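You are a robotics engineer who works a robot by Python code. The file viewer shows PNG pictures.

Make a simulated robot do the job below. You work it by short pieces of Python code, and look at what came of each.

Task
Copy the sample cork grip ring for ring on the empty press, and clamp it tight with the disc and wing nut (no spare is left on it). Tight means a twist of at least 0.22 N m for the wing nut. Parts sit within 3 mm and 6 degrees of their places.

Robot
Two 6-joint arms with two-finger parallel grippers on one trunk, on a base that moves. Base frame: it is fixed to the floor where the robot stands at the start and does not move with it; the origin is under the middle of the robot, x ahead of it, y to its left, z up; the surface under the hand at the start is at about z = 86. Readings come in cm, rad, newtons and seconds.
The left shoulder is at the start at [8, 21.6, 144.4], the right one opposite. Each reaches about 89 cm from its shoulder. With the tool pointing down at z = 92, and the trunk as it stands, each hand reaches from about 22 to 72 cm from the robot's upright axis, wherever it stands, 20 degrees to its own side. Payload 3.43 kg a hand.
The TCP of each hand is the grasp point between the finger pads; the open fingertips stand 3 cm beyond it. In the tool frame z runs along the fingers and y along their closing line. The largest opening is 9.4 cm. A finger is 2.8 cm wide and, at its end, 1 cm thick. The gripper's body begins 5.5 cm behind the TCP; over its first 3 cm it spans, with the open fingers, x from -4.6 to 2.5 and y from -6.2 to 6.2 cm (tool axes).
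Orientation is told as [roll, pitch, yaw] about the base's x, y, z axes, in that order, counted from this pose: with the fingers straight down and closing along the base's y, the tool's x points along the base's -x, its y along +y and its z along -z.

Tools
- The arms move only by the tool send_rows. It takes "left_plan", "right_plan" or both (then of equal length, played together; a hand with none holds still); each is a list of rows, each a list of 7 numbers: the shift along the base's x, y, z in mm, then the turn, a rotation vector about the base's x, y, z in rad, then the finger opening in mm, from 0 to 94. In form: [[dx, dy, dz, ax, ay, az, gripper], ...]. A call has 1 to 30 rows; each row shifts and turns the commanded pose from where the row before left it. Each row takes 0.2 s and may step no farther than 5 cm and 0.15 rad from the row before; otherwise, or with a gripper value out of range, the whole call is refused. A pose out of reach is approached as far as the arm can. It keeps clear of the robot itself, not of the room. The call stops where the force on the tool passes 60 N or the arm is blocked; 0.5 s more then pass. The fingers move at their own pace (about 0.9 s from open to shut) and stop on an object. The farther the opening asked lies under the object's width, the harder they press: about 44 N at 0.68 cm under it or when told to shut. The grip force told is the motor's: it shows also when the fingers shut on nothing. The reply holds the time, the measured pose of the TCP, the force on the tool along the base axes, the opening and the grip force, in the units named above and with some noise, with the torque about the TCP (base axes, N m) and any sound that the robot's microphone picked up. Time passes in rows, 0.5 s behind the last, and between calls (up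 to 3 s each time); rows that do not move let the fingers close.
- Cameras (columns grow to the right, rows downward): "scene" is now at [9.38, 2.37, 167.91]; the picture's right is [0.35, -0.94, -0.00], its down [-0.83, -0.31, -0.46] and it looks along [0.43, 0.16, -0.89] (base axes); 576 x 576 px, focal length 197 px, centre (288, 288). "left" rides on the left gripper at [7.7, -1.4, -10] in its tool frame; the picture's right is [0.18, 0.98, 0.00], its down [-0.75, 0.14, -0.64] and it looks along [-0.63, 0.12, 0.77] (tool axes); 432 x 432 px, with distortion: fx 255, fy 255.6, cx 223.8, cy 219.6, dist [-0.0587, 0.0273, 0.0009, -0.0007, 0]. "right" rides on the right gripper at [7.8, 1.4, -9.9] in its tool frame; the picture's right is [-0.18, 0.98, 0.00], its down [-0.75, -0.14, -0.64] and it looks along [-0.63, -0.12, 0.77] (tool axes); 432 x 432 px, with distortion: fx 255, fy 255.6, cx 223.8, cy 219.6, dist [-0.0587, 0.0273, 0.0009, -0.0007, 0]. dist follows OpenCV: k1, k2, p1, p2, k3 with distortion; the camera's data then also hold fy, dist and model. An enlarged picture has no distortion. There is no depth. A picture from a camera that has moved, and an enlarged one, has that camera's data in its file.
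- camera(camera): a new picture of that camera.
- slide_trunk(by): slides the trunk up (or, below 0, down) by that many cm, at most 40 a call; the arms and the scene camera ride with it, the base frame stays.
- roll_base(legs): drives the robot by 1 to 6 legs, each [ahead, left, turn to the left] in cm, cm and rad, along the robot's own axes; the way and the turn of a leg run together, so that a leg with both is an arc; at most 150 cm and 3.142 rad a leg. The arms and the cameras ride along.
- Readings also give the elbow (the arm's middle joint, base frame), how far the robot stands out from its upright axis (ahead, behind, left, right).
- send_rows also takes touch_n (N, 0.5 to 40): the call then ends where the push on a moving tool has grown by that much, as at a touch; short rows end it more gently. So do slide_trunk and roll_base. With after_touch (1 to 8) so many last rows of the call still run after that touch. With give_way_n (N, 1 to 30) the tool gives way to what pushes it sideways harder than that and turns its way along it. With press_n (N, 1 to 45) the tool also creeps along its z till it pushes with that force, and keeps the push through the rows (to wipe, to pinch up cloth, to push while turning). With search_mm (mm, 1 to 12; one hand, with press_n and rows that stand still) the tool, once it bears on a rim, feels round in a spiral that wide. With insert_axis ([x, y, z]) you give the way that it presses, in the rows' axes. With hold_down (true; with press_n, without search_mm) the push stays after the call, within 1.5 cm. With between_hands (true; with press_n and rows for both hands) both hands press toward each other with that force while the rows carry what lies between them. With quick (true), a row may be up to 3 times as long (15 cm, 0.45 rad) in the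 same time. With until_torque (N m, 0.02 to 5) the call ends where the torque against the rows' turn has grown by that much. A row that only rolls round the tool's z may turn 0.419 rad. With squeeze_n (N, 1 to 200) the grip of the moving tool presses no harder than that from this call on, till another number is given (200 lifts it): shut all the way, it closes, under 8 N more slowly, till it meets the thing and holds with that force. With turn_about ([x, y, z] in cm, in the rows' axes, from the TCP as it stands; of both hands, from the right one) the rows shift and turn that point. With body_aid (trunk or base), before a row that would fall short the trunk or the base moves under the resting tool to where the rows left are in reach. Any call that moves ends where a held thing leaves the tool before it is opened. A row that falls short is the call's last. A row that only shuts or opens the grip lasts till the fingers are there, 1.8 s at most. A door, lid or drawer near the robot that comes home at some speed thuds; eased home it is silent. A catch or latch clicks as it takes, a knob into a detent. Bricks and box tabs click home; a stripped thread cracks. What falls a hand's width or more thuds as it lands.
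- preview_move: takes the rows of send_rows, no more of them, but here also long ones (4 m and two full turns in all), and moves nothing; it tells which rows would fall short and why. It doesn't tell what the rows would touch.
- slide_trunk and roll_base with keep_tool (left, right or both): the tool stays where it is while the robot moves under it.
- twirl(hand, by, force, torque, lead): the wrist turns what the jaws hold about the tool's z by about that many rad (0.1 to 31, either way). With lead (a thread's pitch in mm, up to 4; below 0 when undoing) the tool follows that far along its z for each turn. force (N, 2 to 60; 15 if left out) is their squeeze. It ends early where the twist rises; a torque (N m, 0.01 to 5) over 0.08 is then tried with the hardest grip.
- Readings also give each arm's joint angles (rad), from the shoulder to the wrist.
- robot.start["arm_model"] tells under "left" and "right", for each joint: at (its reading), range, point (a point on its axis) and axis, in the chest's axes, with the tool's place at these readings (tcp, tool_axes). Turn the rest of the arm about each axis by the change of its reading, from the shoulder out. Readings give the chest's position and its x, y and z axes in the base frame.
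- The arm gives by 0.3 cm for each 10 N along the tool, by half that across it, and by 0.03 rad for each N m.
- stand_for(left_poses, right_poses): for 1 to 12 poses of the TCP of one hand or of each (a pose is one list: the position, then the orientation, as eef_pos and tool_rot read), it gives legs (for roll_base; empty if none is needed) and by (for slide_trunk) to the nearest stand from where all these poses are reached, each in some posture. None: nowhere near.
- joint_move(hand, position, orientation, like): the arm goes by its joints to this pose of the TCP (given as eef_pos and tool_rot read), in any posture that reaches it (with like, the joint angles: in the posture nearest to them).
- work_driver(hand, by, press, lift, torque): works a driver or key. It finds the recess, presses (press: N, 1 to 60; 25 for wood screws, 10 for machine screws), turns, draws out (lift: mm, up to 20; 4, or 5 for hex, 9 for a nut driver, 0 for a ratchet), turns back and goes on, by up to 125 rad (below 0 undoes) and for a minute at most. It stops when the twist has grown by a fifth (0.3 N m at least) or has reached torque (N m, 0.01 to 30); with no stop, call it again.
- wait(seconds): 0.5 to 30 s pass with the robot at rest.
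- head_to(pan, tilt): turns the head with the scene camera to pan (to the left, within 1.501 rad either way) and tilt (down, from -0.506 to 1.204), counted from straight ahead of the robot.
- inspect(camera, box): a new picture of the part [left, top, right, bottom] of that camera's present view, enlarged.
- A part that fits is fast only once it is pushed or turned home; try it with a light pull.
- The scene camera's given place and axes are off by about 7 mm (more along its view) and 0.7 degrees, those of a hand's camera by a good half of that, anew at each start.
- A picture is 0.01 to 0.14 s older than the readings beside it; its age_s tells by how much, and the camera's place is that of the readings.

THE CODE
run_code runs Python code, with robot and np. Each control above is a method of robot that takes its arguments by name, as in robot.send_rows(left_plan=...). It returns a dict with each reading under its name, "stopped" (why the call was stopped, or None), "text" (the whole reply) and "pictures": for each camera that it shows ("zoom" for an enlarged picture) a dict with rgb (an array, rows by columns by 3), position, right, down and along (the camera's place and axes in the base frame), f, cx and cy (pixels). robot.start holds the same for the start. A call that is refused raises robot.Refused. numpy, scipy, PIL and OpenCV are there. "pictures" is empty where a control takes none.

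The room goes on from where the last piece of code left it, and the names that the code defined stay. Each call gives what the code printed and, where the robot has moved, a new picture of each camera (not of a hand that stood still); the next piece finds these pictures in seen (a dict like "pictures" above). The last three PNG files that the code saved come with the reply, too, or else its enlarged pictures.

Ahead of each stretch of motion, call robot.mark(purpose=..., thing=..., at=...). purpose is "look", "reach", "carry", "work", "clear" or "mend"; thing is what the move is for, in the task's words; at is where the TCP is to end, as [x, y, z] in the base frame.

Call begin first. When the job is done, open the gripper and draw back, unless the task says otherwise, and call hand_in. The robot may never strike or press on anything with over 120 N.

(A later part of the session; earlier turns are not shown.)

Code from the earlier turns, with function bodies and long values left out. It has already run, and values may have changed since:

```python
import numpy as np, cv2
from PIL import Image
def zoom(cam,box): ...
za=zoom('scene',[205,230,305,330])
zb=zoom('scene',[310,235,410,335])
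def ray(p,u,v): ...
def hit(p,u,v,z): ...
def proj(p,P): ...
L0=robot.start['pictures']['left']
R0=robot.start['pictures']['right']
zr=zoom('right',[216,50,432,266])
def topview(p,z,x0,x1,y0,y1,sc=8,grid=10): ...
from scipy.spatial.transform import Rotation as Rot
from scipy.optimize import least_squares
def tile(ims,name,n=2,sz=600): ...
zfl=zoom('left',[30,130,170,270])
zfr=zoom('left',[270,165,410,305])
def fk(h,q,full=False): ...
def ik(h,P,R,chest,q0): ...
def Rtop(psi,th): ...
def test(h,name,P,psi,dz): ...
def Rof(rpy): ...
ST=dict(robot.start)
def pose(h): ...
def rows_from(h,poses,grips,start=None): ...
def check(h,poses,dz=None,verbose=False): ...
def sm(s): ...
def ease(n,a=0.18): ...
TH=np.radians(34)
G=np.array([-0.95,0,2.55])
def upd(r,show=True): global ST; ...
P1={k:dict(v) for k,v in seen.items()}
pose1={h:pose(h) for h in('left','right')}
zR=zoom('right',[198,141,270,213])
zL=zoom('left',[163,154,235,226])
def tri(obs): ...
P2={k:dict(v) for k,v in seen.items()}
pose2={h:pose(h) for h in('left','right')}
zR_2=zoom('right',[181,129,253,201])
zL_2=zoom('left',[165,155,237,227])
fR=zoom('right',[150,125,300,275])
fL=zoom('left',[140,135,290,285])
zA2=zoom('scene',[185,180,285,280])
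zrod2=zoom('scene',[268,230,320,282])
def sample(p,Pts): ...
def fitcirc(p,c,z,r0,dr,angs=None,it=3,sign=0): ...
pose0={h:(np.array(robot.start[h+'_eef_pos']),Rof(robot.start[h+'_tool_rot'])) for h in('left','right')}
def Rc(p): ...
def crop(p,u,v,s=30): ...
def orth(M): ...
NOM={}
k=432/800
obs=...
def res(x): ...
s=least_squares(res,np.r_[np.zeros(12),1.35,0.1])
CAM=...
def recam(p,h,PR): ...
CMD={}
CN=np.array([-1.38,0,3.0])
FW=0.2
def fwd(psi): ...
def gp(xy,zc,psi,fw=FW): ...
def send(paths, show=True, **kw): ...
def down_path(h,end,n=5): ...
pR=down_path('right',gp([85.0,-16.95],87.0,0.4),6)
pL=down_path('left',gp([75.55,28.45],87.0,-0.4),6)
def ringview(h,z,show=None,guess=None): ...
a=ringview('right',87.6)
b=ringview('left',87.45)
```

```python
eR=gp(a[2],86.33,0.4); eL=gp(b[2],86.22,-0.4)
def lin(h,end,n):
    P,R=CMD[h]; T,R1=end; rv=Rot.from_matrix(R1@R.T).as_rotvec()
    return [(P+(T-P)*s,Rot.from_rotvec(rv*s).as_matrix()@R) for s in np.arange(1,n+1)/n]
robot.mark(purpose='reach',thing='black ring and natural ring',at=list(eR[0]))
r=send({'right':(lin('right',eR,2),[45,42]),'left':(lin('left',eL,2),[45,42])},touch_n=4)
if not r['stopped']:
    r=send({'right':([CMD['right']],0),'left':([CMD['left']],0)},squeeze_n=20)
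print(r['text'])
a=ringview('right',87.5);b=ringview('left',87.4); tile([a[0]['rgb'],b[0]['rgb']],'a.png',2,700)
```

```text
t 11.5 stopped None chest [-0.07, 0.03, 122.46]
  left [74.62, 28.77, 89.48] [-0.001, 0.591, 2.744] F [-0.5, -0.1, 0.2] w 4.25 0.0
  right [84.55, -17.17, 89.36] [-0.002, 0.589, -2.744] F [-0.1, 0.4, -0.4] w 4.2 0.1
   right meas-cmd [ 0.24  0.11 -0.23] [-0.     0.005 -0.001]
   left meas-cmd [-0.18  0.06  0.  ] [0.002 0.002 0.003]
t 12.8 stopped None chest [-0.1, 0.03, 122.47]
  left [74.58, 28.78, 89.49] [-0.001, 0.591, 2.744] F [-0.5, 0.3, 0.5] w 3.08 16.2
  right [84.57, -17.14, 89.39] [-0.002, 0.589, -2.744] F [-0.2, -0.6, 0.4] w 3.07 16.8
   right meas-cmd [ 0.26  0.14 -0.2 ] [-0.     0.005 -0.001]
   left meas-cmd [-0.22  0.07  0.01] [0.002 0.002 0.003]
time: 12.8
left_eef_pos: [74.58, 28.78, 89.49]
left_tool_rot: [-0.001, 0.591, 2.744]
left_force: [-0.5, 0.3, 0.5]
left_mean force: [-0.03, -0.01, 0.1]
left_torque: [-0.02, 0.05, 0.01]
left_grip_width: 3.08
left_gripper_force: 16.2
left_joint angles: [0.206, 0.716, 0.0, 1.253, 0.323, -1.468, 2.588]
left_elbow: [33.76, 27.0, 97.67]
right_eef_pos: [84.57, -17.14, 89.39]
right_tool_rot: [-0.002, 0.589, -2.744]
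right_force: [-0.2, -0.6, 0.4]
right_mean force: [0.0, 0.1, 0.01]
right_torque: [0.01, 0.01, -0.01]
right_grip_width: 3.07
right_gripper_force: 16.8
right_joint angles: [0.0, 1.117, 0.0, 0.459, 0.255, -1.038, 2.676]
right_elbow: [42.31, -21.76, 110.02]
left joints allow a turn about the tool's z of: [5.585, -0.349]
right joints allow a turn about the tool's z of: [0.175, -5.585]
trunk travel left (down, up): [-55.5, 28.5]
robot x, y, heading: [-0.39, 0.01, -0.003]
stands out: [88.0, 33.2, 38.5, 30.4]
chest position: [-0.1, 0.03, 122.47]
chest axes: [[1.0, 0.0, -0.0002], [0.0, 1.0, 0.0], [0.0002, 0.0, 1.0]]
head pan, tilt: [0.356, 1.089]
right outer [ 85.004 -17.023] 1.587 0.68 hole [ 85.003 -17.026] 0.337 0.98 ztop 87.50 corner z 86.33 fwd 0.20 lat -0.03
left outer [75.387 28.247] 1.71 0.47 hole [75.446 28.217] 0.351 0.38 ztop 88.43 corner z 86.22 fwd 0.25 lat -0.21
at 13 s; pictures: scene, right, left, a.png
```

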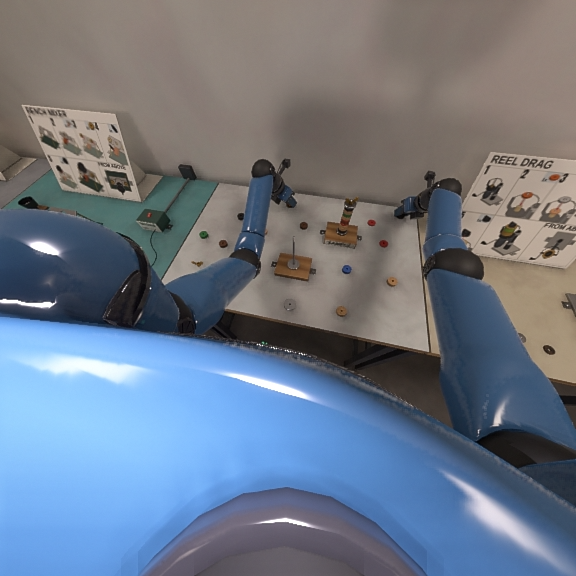

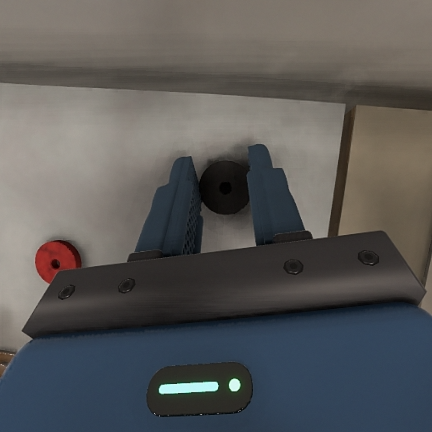

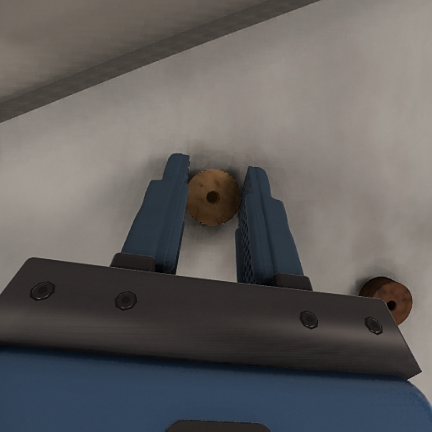

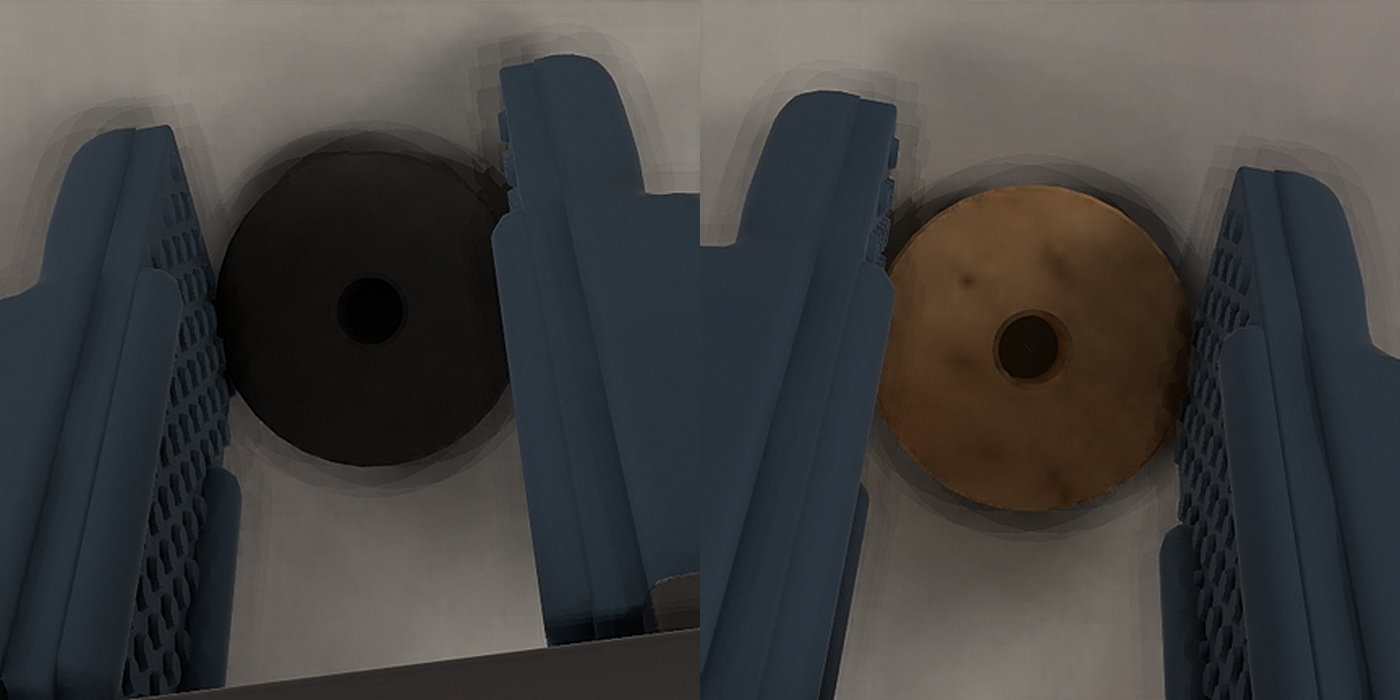

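```python
ZT=86.1
zM=zoom('scene',[270,190,410,330]); P3=dict(seen)
Ls=recam(L0,'left',pose0['left']); L1=recam(P1['left'],'left',(np.array([74.25,28.33,116.2]),Rtop(-0.4,TH))); R2=recam(P2['right'],'right',(np.array([83.1,-18.6,94.1]),Rtop(0.4,TH)))
L2=recam(P2['left'],'left',(np.array([74.25,28.33,94.25]),Rtop(-0.4,TH)))
true={'nat2':np.array([75.3,28.5,87.37]),'black':np.array([85.25,-16.87,87.37]),'nat1':hit(Ls,228.3,183.3,87.37),'brownL':hit(Ls,397,95,87.37),'red1':hit(R2,82.5,227.5,86.73),'brown2':hit(L2,342.5,277,87.37),'blue':hit(L1,394,277,87.37)}
print({k:v.round(2) for k,v in true.items()})
s_=576/1000
so={'green':(za,158,348),'brownL':(za,317,429),'nat1':(za,638,323),'nat2':(za,853,78),'brown2':(za,964,270),'nut':(za,128,601),'disc':(za,854,939),'black':(zb,702,131),'red1':(zb,463,198),'red2':(zb,551,381),'blue':(zb,251,599),'nat3':(zb,602,703),'nat4':(zb,199,943),'rodtop':(za,883,455),'flange':(za,881,614)}
so={k:(p,u*s_-.5,v*s_-.5) for k,(p,u,v) in so.items()}
k2=576/864
so2={'green':(zA2,158,465),'brownL':(zA2,327,544),'black2':(zA2,483,307),'nut':(zA2,113,718),'rodtop':(zrod2,1295-864,104),'flange':(zrod2,1289-864,565)}
so2={k:(p,u*k2-.5,v*k2-.5) for k,(p,u,v) in so2.items()}
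def scam(p,x):
    q=dict(p); C=Rot.from_rotvec(x[3:6]).as_matrix()@Rc(p); q['position']=p['position']+x[:3]; q['right'],q['down'],q['along']=C.T; return q
def res(x):
    o=[]
    for k,v in true.items():
        p,u,w=so[k]; o+=list((hit(scam(p,x),u,w,v[2])-v)[:2]/0.15)
    for k in('green','brownL'):
        o+=list((hit(scam(so[k][0],x),*so[k][1:],87.37)-hit(scam(so2[k][0],x),*so2[k][1:],87.37))[:2]/0.15)
    return np.r_[o,x[:3]/0.8,x[3:]/0.012]
s=least_squares(res,np.zeros(6)); XS=s.x; print(XS.round(3),s.fun.round(1))
POS={}
for k,(p,u,v) in so.items():
    z={'red1':86.73,'red2':86.73,'disc':86.9,'nut':87.5}.get(k,87.37); POS[k]=hit(scam(p,XS),u,v,z)
POS['black2']=hit(scam(zA2,XS),*so2['black2'][1:],87.37)
for k in('rodtop','flange','nut'):
    print(k,tri([ray(scam(o[k][0],XS),*o[k][1:]) for o in(so,so2)]).round(2))
print({k:v.round(1) for k,v in POS.items()})
for z in(88.3,88.6,88.9): print(z,hit(scam(zrod2,XS),*so2['flange'][1:],z).round(2),hit(scam(za,XS),*so['flange'][1:],z).round(2))
for z in(102,102.5,103): print(z,hit(scam(zrod2,XS),*so2['rodtop'][1:],z).round(2),hit(scam(za,XS),*so['rodtop'][1:],z).round(2))
Image.fromarray(zM['rgb']).resize((1000,1000),Image.LANCZOS).save('a.png')
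```

```text
{'nat2': array([75.3 , 28.5 , 87.37]), 'black': array([ 85.25, -16.87,  87.37]), 'nat1': array([56.82, 32.77, 87.37]), 'brownL': array([45.78, 44.75, 87.37]), 'red1': array([77.34, -6.6 , 86.73]), 'brown2': array([65.78, 18.85, 87.37]), 'blue': array([51.66, -2.52, 87.37])}
[-0.452  0.167  0.336  0.008  0.013  0.018] [ 0.1 -0.2  0.4  0.1  0.9 -0.2  0.1 -0.4  0.2  0.5 -0.4 -0.4 -1.2  0.5
  0.1 -0.3 -0.3 -0.2 -0.6  0.2  0.4  0.7  1.   1.5]
rodtop [ 45.39  15.63 103.1 ]
flange [45.73 15.67 88.59]
nut [34.4  48.34 87.52]
{'green': array([47.1, 54.3, 87.4]), 'brownL': array([45.8, 44.7, 87.4]), 'nat1': array([57. , 32.7, 87.4]), 'nat2': array([75.3, 28.5, 87.4]), 'brown2': array([65.7, 18.8, 87.4]), 'nut': array([34.4, 48.4, 87.5]), 'disc': array([31.8, 11.5, 86.9]), 'black': array([ 85.3, -16.9,  87.4]), 'red1': array([77.4, -6.5, 86.7]), 'red2': array([ 68.2, -12.8,  86.7]), 'blue': array([51.5, -2.4, 87.4]), 'nat3': array([ 52.1, -18.1,  87.4]), 'nat4': array([35.4, -4.6, 87.4]), 'rodtop': array([54.2, 18.8, 87.4]), 'flange': array([46.3, 15.9, 87.4]), 'black2': array([61.3, 45. , 87.4])}
88.3 [45.91 15.76 88.3 ] [45.87 15.7  88.3 ]
88.6 [45.72 15.69 88.6 ] [45.73 15.65 88.6 ]
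88.9 [45.53 15.62 88.9 ] [45.59 15.6  88.9 ]
102 [ 46.32  15.99 102.  ] [ 46.02  15.82 102.  ]
102.5 [ 45.89  15.84 102.5 ] [ 45.74  15.72 102.5 ]
103 [ 45.47  15.69 103.  ] [ 45.46  15.62 103.  ]
at 13 s; pictures: a.png
```

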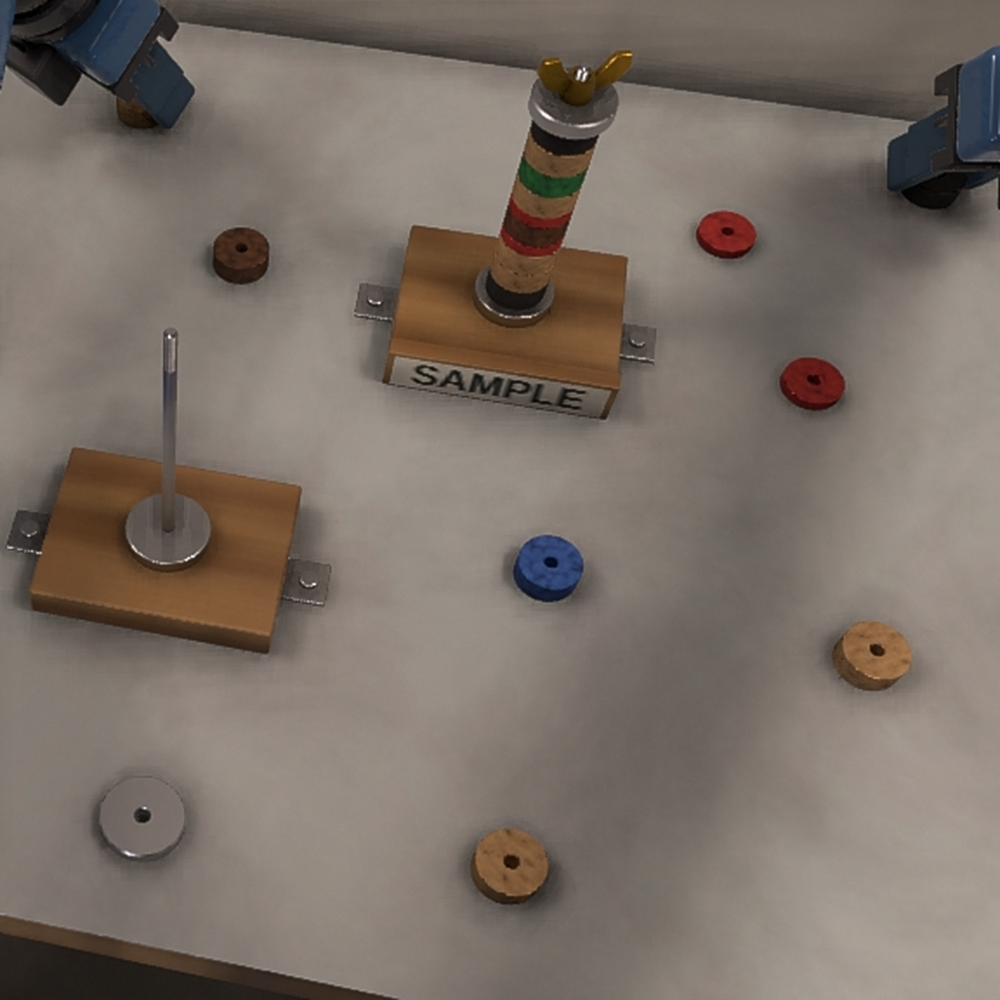

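```python
ROD=np.array([45.7,15.67]); ZR=102.6; ZF=88.6
def test(h,name,xy,z,psis,dz):
    for psi in psis:
        T,R=gp(xy,z,psi); ch=np.array([0,0.05,144.35+dz])
        q,e,m,j=ik(h,T,R,ch,[0,0.5,0,1.3,0,-1.3,2.7]); el=fk(h,q,True)[2][3]+ch
        print(h,name,'psi',psi,'dz',dz,q.round(2),'err %.2f mar %.2f j%d'%(e,m,j+1),'elbow',el.round(0))
for dz in(-3,-6):
    test('right','red1',POS['red1'],86.2,[0.45,0.55],dz)
    test('left','rodtop',ROD,104,[-0.5,-0.6],dz)
    test('right','rodtop',ROD,104,[1.15],dz)
dz=-5
test('left','rodbot',ROD,89.5,[-0.55],dz);test('right','rodbot',ROD,88.7,[1.15],dz)
for n,ps in(('red2',[0.5]),('nat3',[0.45]),('nat4',[0.95]),('disc',[1.35,1.6])): test('right',n,POS[n],86.2,ps,dz)
for n,ps in(('nat1',[-0.15,-0.5]),('green',[0.3,-0.1]),('brownL',[0.15,-0.3]),('black2',[0,-0.3]),('brown2',[-0.45])): test('left',n,POS[n],86.2,ps,dz)
```

```text
right red1 psi 0.45 dz -3 [-0.17  0.93  0.    0.22  0.28 -0.59  2.67] err 0.31 mar 0.18 j4 elbow [ 39. -16. 123.]
right red1 psi 0.55 dz -3 [-0.15  0.94  0.    0.22  0.38 -0.62  2.49] err 0.63 mar 0.18 j4 elbow [ 39. -17. 123.]
left rodtop psi -0.5 dz -3 [-0.   -0.06  0.    2.39  0.28 -1.79  2.78] err 0.00 mar 0.17 j4 elbow [  9.  22. 105.]
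left rodtop psi -0.6 dz -3 [ 0.03 -0.04  0.    2.38  0.35 -1.82  2.68] err 0.00 mar 0.19 j6 elbow [ 10.  22. 105.]
right rodtop psi 1.15 dz -3 [-0.67  0.3   0.    1.92  0.26 -1.68  2.77] err 0.00 mar 0.24 j7 elbow [ 19. -13. 108.]
right red1 psi 0.45 dz -6 [-0.16  0.8   0.    0.58  0.22 -0.82  2.75] err 0.00 mar 0.25 j7 elbow [ 36. -17. 116.]
right red1 psi 0.55 dz -6 [-0.15  0.84  0.    0.52  0.3  -0.82  2.59] err 0.00 mar 0.41 j7 elbow [ 37. -17. 117.]
left rodtop psi -0.5 dz -6 [-0.    0.01  0.    2.44  0.29 -1.9   2.81] err 0.00 mar 0.11 j6 elbow [ 12.  22. 102.]
left rodtop psi -0.6 dz -6 [ 0.03  0.02  0.    2.42  0.36 -1.93  2.73] err 0.00 mar 0.08 j6 elbow [ 12.  22. 102.]
right rodtop psi 1.15 dz -6 [-0.67  0.35  0.    1.96  0.27 -1.76  2.79] err 0.00 mar 0.21 j7 elbow [ 20. -12. 106.]
left rodbot psi -0.55 dz -5 [ 0.02 -0.21  0.    2.1   0.31 -1.39  2.6 ] err 0.00 mar 0.40 j7 elbow [  4.  22. 103.]
right rodbot psi 1.15 dz -5 [-0.67  0.18  0.    1.65  0.27 -1.3   2.66] err 0.00 mar 0.34 j7 elbow [ 16. -15. 104.]
right red2 psi 0.5 dz -5 [-0.06  0.4   0.    1.25  0.27 -1.12  2.65] err 0.00 mar 0.35 j7 elbow [ 26. -20. 108.]
right nat3 psi 0.45 dz -5 [ 0.06 -0.06  0.    1.86  0.29 -1.28  2.62] err 0.00 mar 0.38 j7 elbow [  9. -22. 103.]
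right nat4 psi 0.95 dz -5 [-0.33 -0.39  0.    2.14  0.35 -1.27  2.5 ] err 0.00 mar 0.43 j4 elbow [ -2. -25. 104.]
right disc psi 1.35 dz -5 [-0.79 -0.15  0.    1.95  0.32 -1.29  2.57] err 0.00 mar 0.43 j7 elbow [  7. -23. 103.]
right disc psi 1.6 dz -5 [-0.71 -0.1   0.    1.89  0.45 -1.41  2.27] err 0.00 mar 0.60 j6 elbow [  8. -21. 103.]
left nat1 psi -0.15 dz -5 [ 0.34  0.1   0.    1.67  0.28 -1.25  2.64] err 0.00 mar 0.37 j7 elbow [ 15.  24. 104.]
left nat1 psi -0.5 dz -5 [ 0.42  0.18  0.    1.58  0.47 -1.39  2.22] err 0.00 mar 0.62 j6 elbow [ 17.  26. 104.]
left green psi 0.3 dz -5 [ 0.81  0.12  0.    1.64  0.29 -1.25  2.61] err 0.00 mar 0.39 j7 elbow [ 14.  28. 104.]
left green psi -0.1 dz -5 [ 0.9   0.22  0.    1.52  0.5  -1.41  2.15] err 0.00 mar 0.60 j6 elbow [ 15.  31. 105.]
left brownL psi 0.15 dz -5 [ 0.69 -0.06  0.    1.85  0.3  -1.28  2.59] err 0.00 mar 0.41 j7 elbow [  9.  23. 103.]
left brownL psi -0.3 dz -5 [ 0.8   0.05  0.    1.73  0.52 -1.5   2.08] err 0.00 mar 0.51 j6 elbow [ 12.  26. 103.]
left black2 psi 0 dz -5 [ 0.52  0.33  0.    1.36  0.3  -1.18  2.58] err 0.00 mar 0.42 j7 elbow [ 21.  29. 106.]
left black2 psi -0.3 dz -5 [ 0.58  0.41  0.    1.25  0.47 -1.28  2.22] err 0.00 mar 0.73 j6 elbow [ 23.  31. 108.]
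left brown2 psi -0.45 dz -5 [ 0.05  0.32  0.    1.38  0.3  -1.18  2.6 ] err 0.00 mar 0.40 j7 elbow [ 23.  22. 106.]
at 13 s; pictures: none, as the robot has not moved
```

```python
def state(h):
    P,R=CMD[h]; psi=np.arctan2(R[1,0],R[0,0]); C=P+R@CN+FW*fwd(psi); return C,psi
from scipy.special import comb
def bez(h,ctrl,psi1,v=3.6,n=None,ps=(0.0,1.0),a=0.22):
    C,psi0=state(h); K=np.array([C]+[np.array(c,float) for c in ctrl]); m=len(K)-1
    t=np.linspace(0,1,400); B=sum(comb(m,i)*np.outer(t**i*(1-t)**(m-i),K[i]) for i in range(m+1))
    L=np.r_[0,np.cumsum(np.linalg.norm(np.diff(B,axis=0),axis=1))]
    n=n or int(max(np.ceil(L[-1]/v/(1-a)),np.ceil(abs(psi1-psi0)/(ps[1]-ps[0])/0.135/(1-a)),3))
    out=[]
    for s in ease(n,a):
        p=np.array([np.interp(s*L[-1],L,B[:,i]) for i in range(3)])
        out.append(gp(p,p[2],psi0+(psi1-psi0)*np.clip((s-ps[0])/(ps[1]-ps[0]),0,1)))
    return out
PS={'right':1.15,'left':-0.52}
robot.mark(purpose='carry',thing='black ring and natural ring',at=[84.5,-17.1,105.8])
z0_=[ST[h+'_eef_pos'][2] for h in('left','right')]
r=upd(robot.slide_trunk(by=16.4))
for h in CMD: CMD[h]=(CMD[h][0]+[0,0,16.4],CMD[h][1])
pre=np.r_[ROD,104.0]-3.0*fwd(PS['right'])
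pR=bez('right',[[62,-19,104],[41,-4,104],pre],PS['right']); pL=bez('left',[[62,33,104],[48,31,104]],-0.2,n=len(pR))
check('right',pR);check('left',pL); print(len(pR))
robot.mark(purpose='carry',thing='black ring',at=list(pR[-1][0]))
r=send({'right':(pR,0),'left':(pL,0)})
zv=recam(zoom('right',[162,100,282,220]),'right',CMD['right']); zw=zoom('scene',[255,215,335,295])
tile([zv['rgb'],zw['rgb']],'a.png',2,864)
```

```text
t 15.5 stopped None chest [0.06, -0.03, 138.52]
  left [74.54, 28.8, 105.77] [0.0, 0.589, 2.743] F [-1.0, 0.2, -0.3] w 3.04 21.2
  right [84.54, -17.14, 105.73] [-0.002, 0.592, -2.743] F [0.0, -0.7, 0.2] w 3.07 16.9
right margin (np.float64(0.12), 'j6', 13) err 0.00 min elbow z 103 end q [-0.64  0.29  0.    2.05  0.28 -1.8   2.77]
left margin (np.float64(0.11), 'j6', 20) err 0.00 min elbow z 103 end q [ 0.4   0.09  0.    2.34  0.34 -1.9   2.74]
21
t 20.2 stopped None chest [-0.0, -0.08, 138.55]
  left [47.1, 31.34, 107.31] [-0.001, 0.595, 2.938] F [-0.1, -0.6, 0.2] w 3.04 21.2
  right [44.27, 12.54, 107.1] [-0.002, 0.597, -1.995] F [0.6, -0.2, 0.6] w 3.07 16.8
   right meas-cmd [ 0.1   0.28 -0.16] [ 0.004  0.    -0.002]
   left meas-cmd [-0.18  0.19  0.05] [ 0.    -0.002 -0.003]
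at 20 s; pictures: scene, right, left, a.png
```

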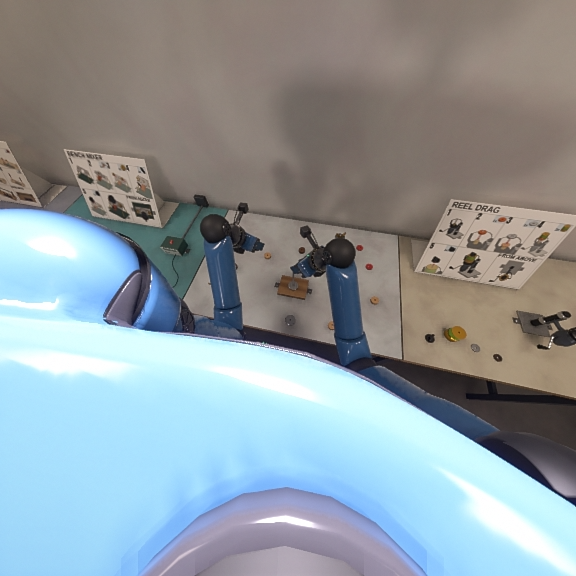

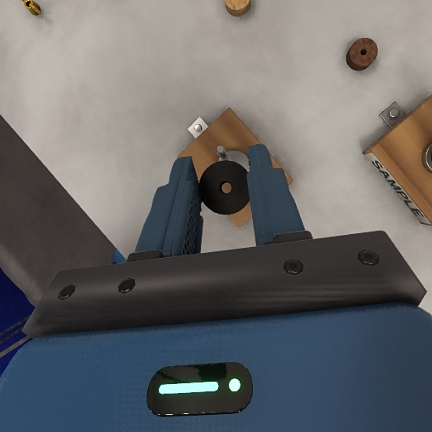

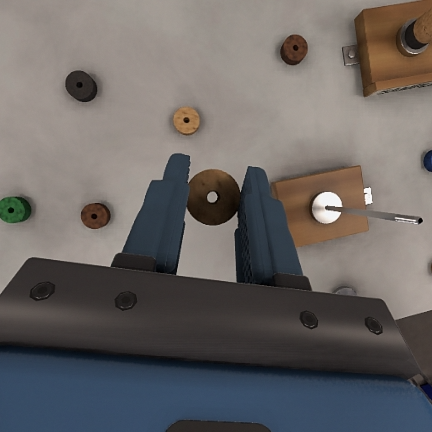

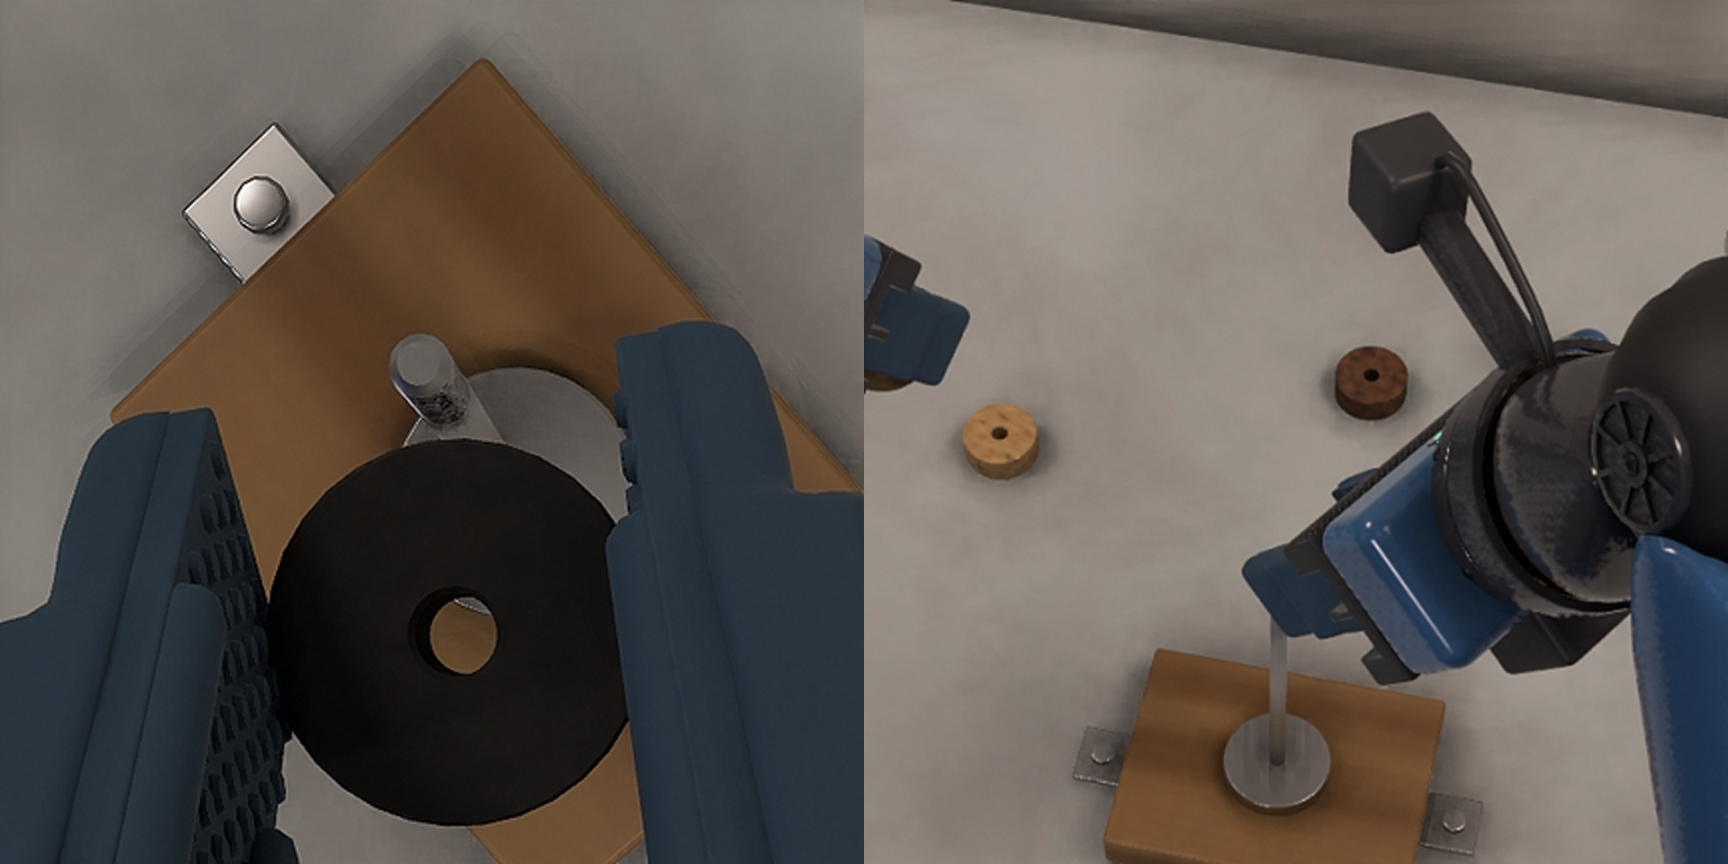

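```python
zl1=recam(zoom('left',[300,150,432,282]),'left',CMD['left']); zl2=recam(zoom('left',[360,184,432,256]),'left',CMD['left']); zl3=recam(zoom('left',[292,172,364,244]),'left',CMD['left'])
zv2=recam(zoom('right',[188,135,260,207]),'right',CMD['right'])
tile([zl2['rgb'],zl3['rgb'],zv2['rgb'],zl1['rgb']],'a.png',2,864)
print(hit(zv,417/2-.25,365/2-.25,ZR))
c,rad,q=fitcirc(zv2,hit(zv,208.3,182.3,ZR),ZR,0.2,0.06); print('tip',c,rad,q)
LV1=recam(seen['left'],'left',CMD['left']); RV1=recam(seen['right'],'right',CMD['right'])
def inhand(h,th=1.27,show=True):
    P,R=CMD[h]; zc=(P+R@CN)[2]; z=zc-0.11+th
    box={'right':[180,143,270,233],'left':[168,152,258,242]}[h]
    p=recam(zoom(h,box),h,CMD[h]); C,psi=state(h)
    angs=np.r_[np.linspace(-0.9,0.9,40),np.pi+np.linspace(-0.7,0.7,40)]+psi
    c,rad,q=fitcirc(p,C,z,1.59,0.25,angs=angs,it=4)
    zt=p['position'][2]-(p['position'][2]-z)*1.5875/rad
    c,rad,q=fitcirc(p,c,zt,1.5875,0.06,angs=angs,it=2)
    c2,r2,q2=fitcirc(p,c,zt,0.39,0.035,it=2)
    if show: print(h,'ring',c.round(3),round(rad,3),round(q,2),'chamfer',c2.round(3),round(r2,3),round(q2,2),'ztop %.2f corner z %.2f'%(zt,zc),'off',(c-C[:2]).round(3))
    return p,c,c2,zt
a=inhand('right'); b=inhand('left')
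def draw(p,circs):
    im=cv2.resize(np.clip(p['rgb']*1.0,0,255).astype('u1'),(864,864),interpolation=cv2.INTER_CUBIC)
    for c,z,rad,col in circs:
        for t in np.linspace(0,2*np.pi,24,endpoint=False):
            u,v=(proj(p,[c[0]+rad*np.cos(t),c[1]+rad*np.sin(t),z])+.5)*2-.5; cv2.circle(im,(int(round(u)),int(round(v))),1,col,-1)
    return im
tile([draw(x[0],[(x[1],x[3],1.5875,(0,255,0)),(x[1],x[3],0.333,(0,255,0)),(x[1],x[3]-1.27,0.333,(255,0,0))]) for x in(a,b)],'b.png',2,864)
```

```text
[ 45.36829921  15.44110472 102.6       ]
tip [45.41829565 15.47397228] 0.24417923197297192 0.7666666666666667
right ring [44.502 12.929] 1.588 1.0 chamfer [44.48  12.956] 0.371 0.93 ztop 105.15 corner z 104.00 off [ 0.028 -0.003]
left ring [48.051 30.998] 1.588 1.0 chamfer [48.065 30.965] 0.369 0.88 ztop 105.14 corner z 104.00 off [ 0.051 -0.002]
at 20 s; pictures: a.png, b.png
```

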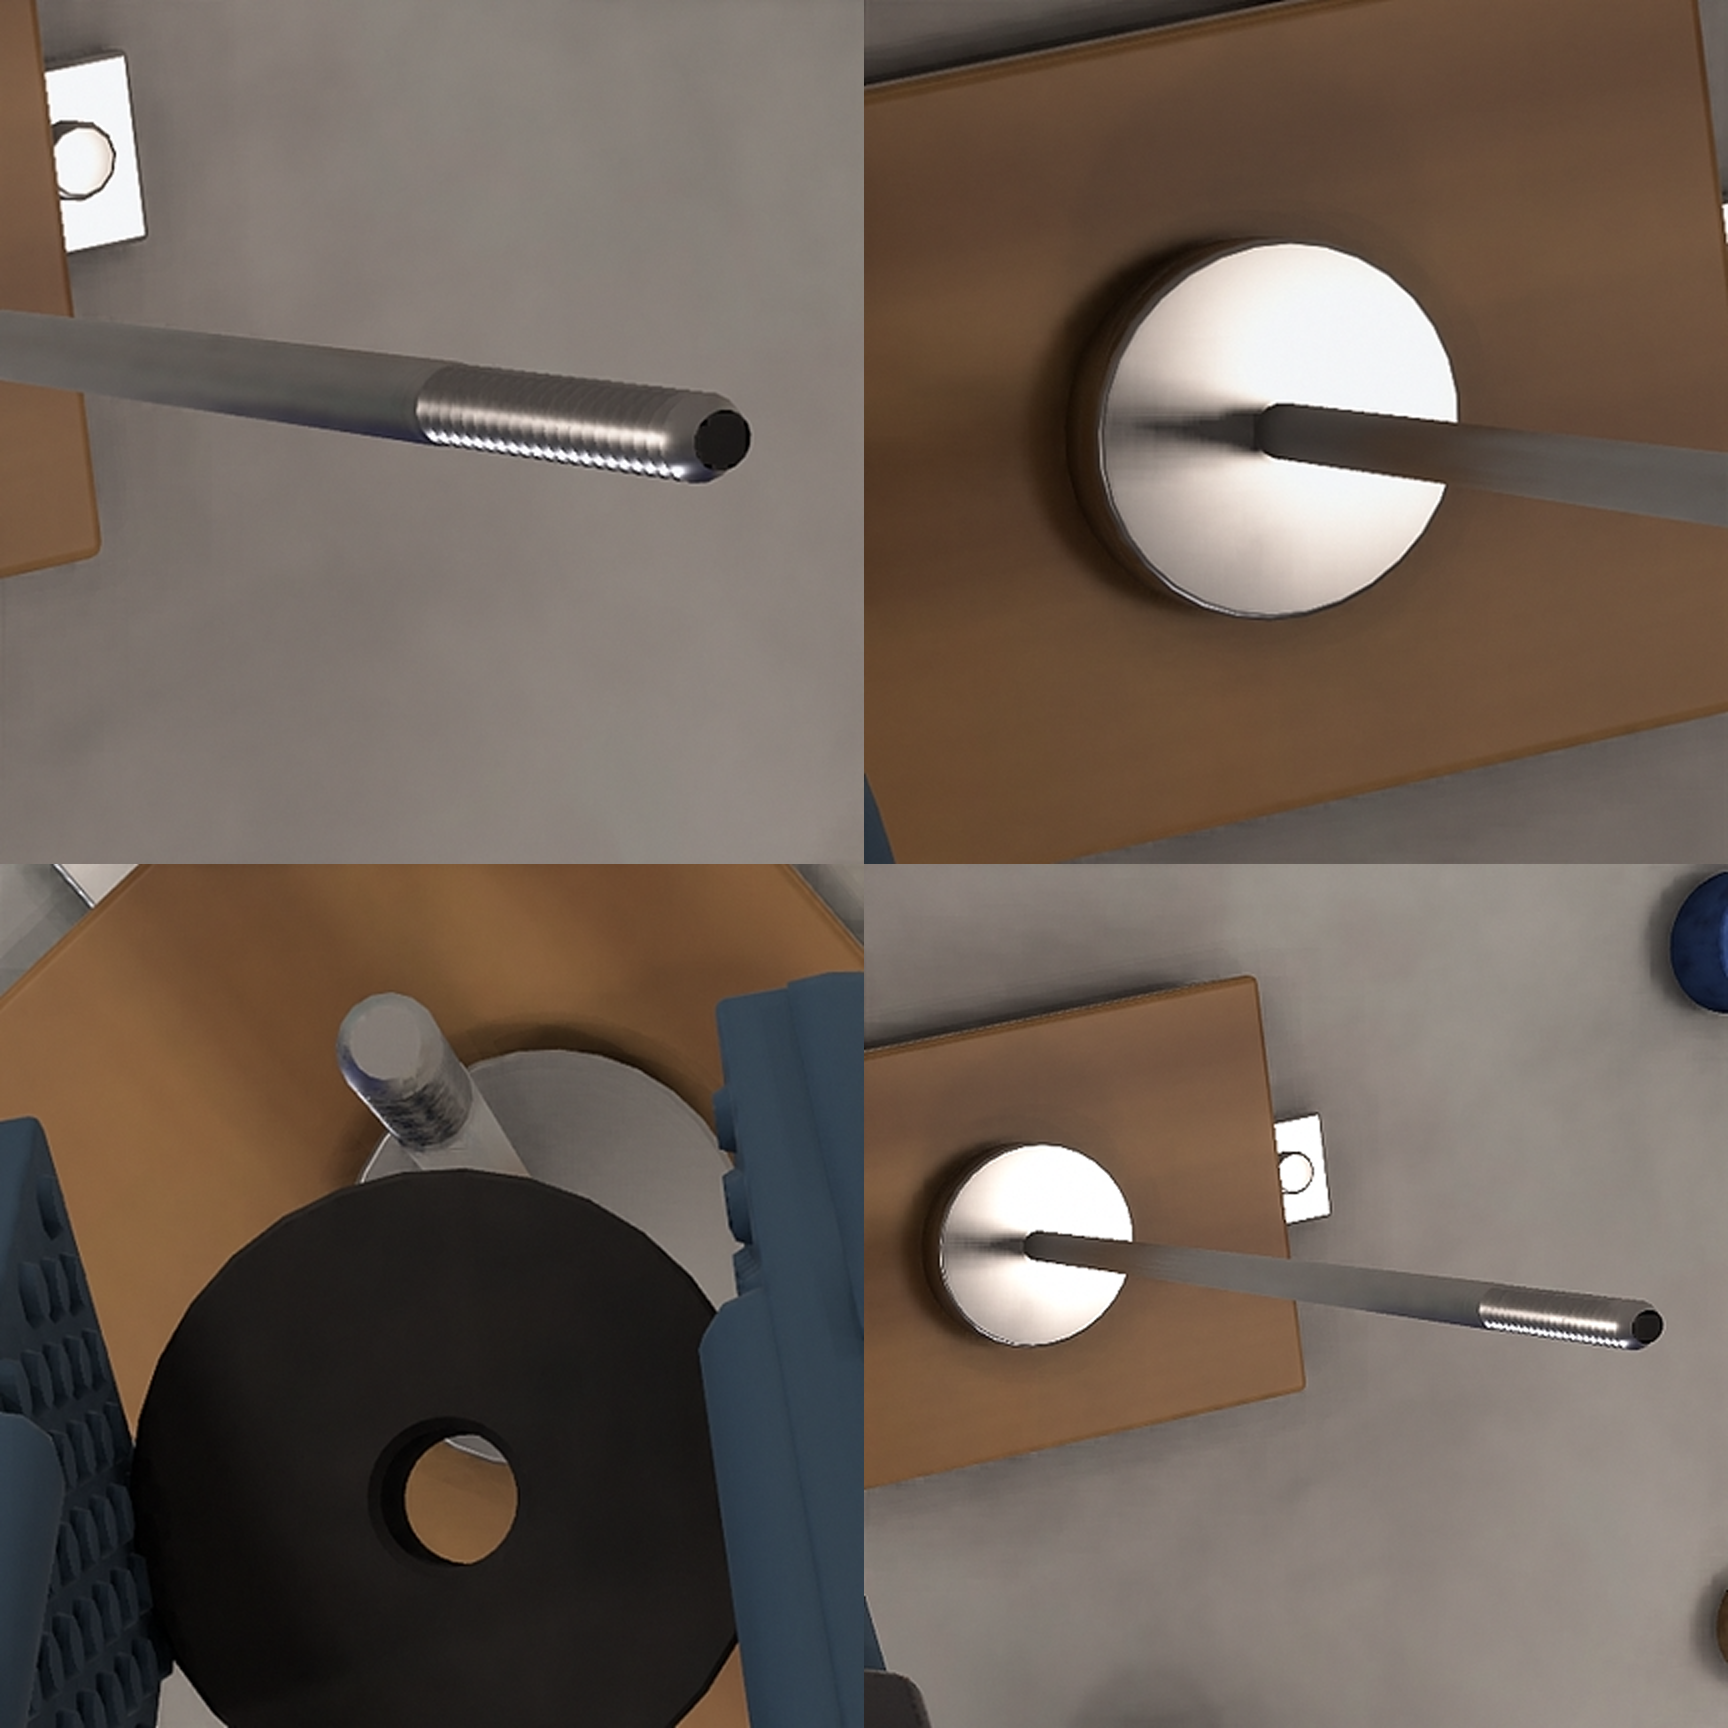

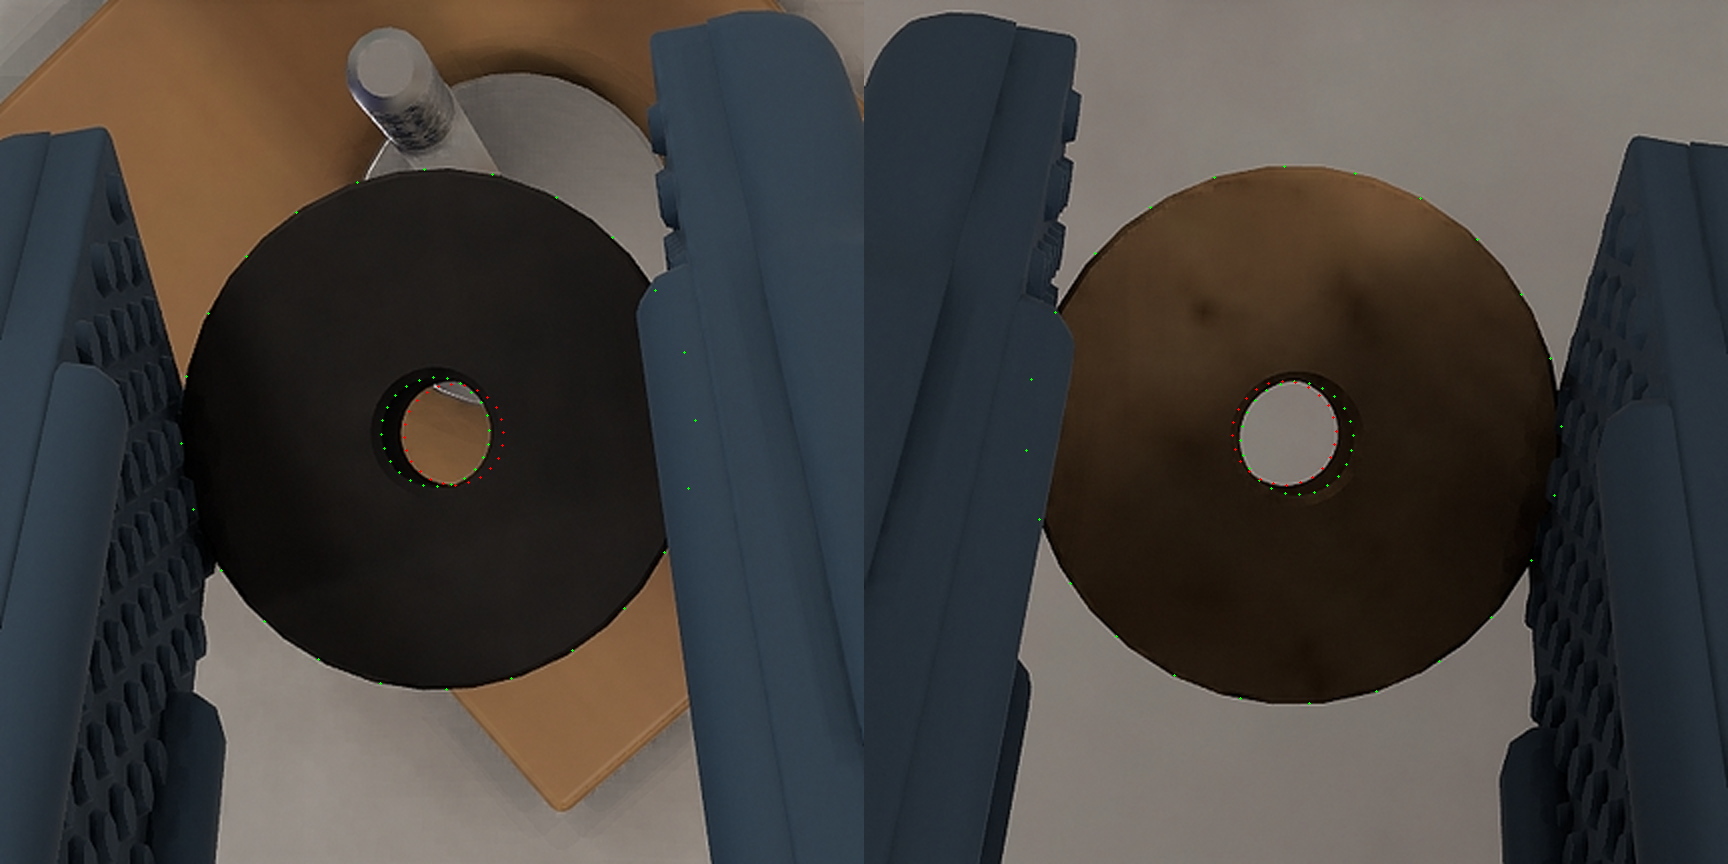

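```python
h2=lambda u:u/2-.25
for z in(88.4,88.6,88.8):
    c,rad,q=fitcirc(zl3,hit(zl3,h2(1280-864),h2(430),z),z,2.2,0.3,sign=-1); 
    o,d=ray(zl2,h2(722),h2(440)); t=((c-o[:2])@d[:2])/(d[:2]@d[:2]); print('left',z,c.round(3),round(rad,3),q,(o+t*d).round(3))
for z in(102.3,102.6,102.9): print('right tip',hit(zv2,h2(385),h2(183),z).round(3))
angs=np.r_[np.linspace(0.05,1.1,30),np.linspace(2.1,2.3,5)]
c0=hit(zv2,h2(545),h2(1255-864),88.6); print(c0)
E=np.array([hit(zv2,h2(u),h2(v-864),88.6)[:2] for u,v in((545,1050),(620,1062),(690,1107),(480,1062),(362,1172),(500,1463),(460,1450))])
s=least_squares(lambda x:np.linalg.norm(E-x[:2],axis=1)-x[2],[*c0[:2],2.2]); print(s.x,s.fun.round(2))
```

```text
left 88.4 [45.637 15.182] 2.052 0.7916666666666666 [ 45.594  15.19  102.553]
left 88.6 [45.655 15.29 ] 2.039 0.7916666666666666 [ 45.612  15.297 102.663]
left 88.8 [45.674 15.397] 2.026 0.7916666666666666 [ 45.631  15.404 102.772]
right tip [ 45.367  15.485 102.3  ]
right tip [ 45.371  15.427 102.6  ]
right tip [ 45.376  15.368 102.9  ]
[45.42207215 15.5148409  88.6       ]
[45.39962985 15.46180906  2.10614876] [-0.  0. -0.  0. -0. -0.  0.]
at 20 s; pictures: none, as the robot has not moved
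```

```python
RODH={'right':np.array([45.38,15.44]),'left':np.array([45.64,15.35])}
off=a[1]-state('right')[0][:2]
tgt=RODH['right']-off
pR=bez('right',[[*tgt,104],[*tgt,103.15]],PS['right'],n=4)
robot.mark(purpose='carry',thing='black ring',at=list(pR[-1][0]))
r=send({'right':(pR,0)})
def peek(h,th=1.27):
    p0,c,c2,zt=inhand(h,th)
    u,v=proj(recam(ST_cam[h],h,CMD[h]),[*c,zt]); u,v=int(round(u)),int(round(v))
    p=recam(zoom(h,[u-36,v-36,u+36,v+36]),h,CMD[h])
    # rectified to the plane of the rod tip, 1.2 cm wide, centred on the ring axis
    n=600; g=(np.arange(n)-(n-1)/2)*(1.2/n); X,Y=np.meshgrid(c[0]-g,c[1]-g,indexing='ij')
    im=np.clip(sample(p,np.stack([X,Y,np.full_like(X,ZR)],-1))*1.2,0,255).astype('u1').copy()
    for t in np.linspace(0,2*np.pi,16,endpoint=False): cv2.circle(im,(int(300+100*np.cos(t)),int(300+100*np.sin(t))),2,(0,255,0),-1)
    cv2.drawMarker(im,(300,300),(0,255,0),cv2.MARKER_CROSS,14)
    return p,im,c,zt
ST_cam={'left':L0,'right':R0}
pk=peek('right'); tile([pk[0]['rgb'],pk[1]],'a.png',2,600)
```

```text
t 21.5 stopped None chest [-0.0, -0.07, 138.55]
  left [47.12, 31.34, 107.31] [-0.001, 0.595, 2.938] F [1.0, 0.3, -0.3] w 3.04 21.3
  right [45.31, 15.01, 106.26] [0.001, 0.593, -1.993] F [0.0, -0.7, 0.7] w 3.07 16.6
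   right meas-cmd [ 0.26  0.24 -0.15] [-0.001 -0.001 -0.002]
right ring [45.38 15.44] 1.588 1.0 chamfer [45.355 15.466] 0.371 0.93 ztop 104.30 corner z 103.15 off [ 0.027 -0.003]
at 21 s; pictures: scene, right, a.png
```

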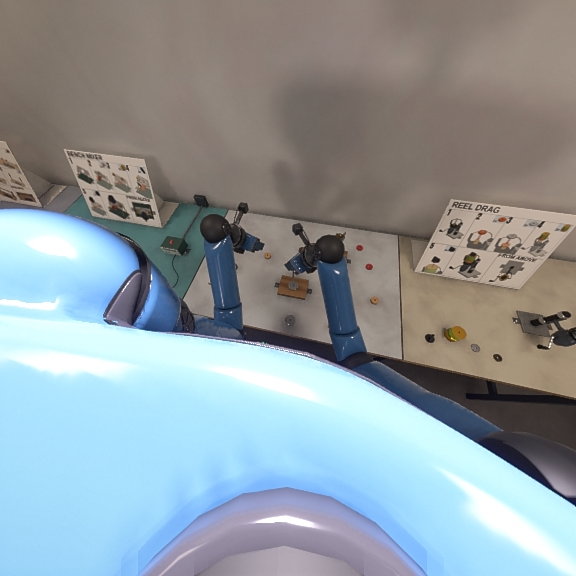

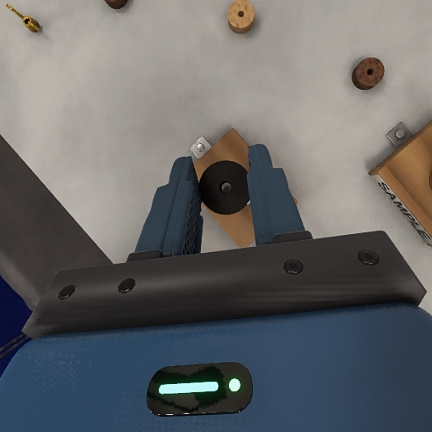

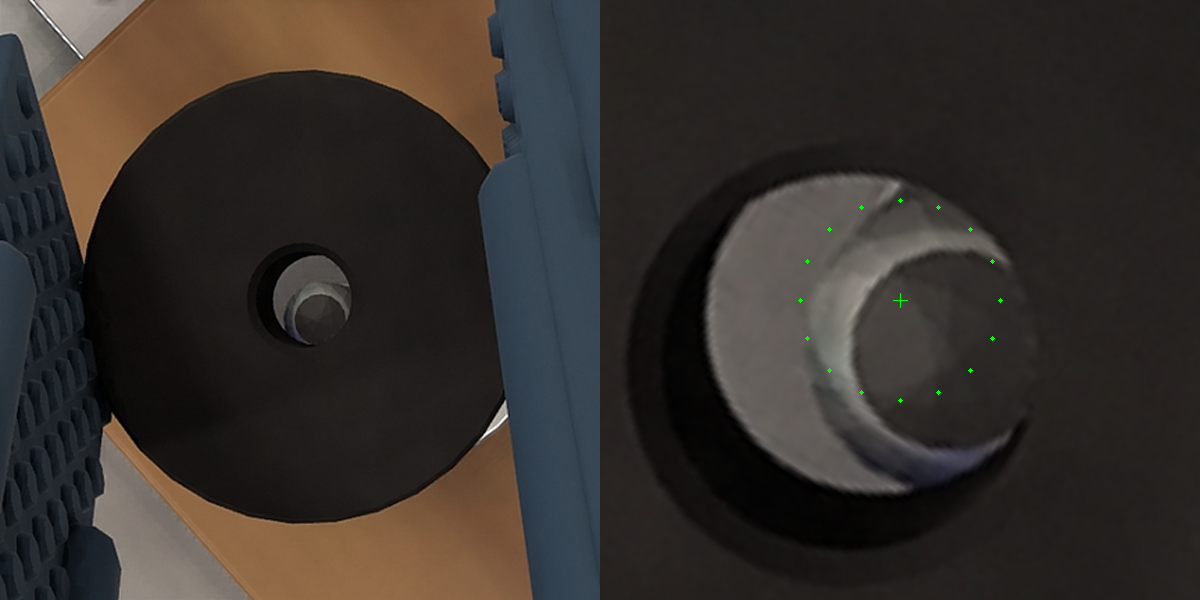

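```python
def thread(h,dxy,z1,touch=7):
    C,psi=state(h); xy=C[:2]+dxy
    zs=list(np.linspace(C[2]-0.15,z1,max(2,int(np.ceil((C[2]-z1)/0.5))+1)))
    return send({h:([gp(xy,z,psi) for z in zs],0)},touch_n=touch)
robot.mark(purpose='carry',thing='black ring',at=[45.2,14.9,103.6])
r=thread('right',np.array([-0.09,-0.10]),100.6); print(r['right_torque'])
pk=peek('right'); tile([pk[0]['rgb'],zoom('scene',[265,245,325,305])['rgb']],'a.png',2,600)
```

```text
t 23.2 stopped None chest [-0.04, -0.07, 138.54]
  left [47.09, 31.35, 107.32] [-0.001, 0.595, 2.938] F [-0.7, -0.3, -0.2] w 3.04 21.2
  right [45.2, 14.88, 103.88] [0.0, 0.593, -1.993] F [-0.5, 0.8, -0.3] w 3.07 16.4
   right meas-cmd [0.24 0.21 0.02] [-0.     0.    -0.001]
[0.02, 0.02, -0.01]
right ring [45.29  15.341] 1.588 1.0 chamfer [45.298 15.329] 0.389 0.88 ztop 101.75 corner z 100.60 off [ 0.028 -0.002]
at 23 s; pictures: scene, right, a.png
```

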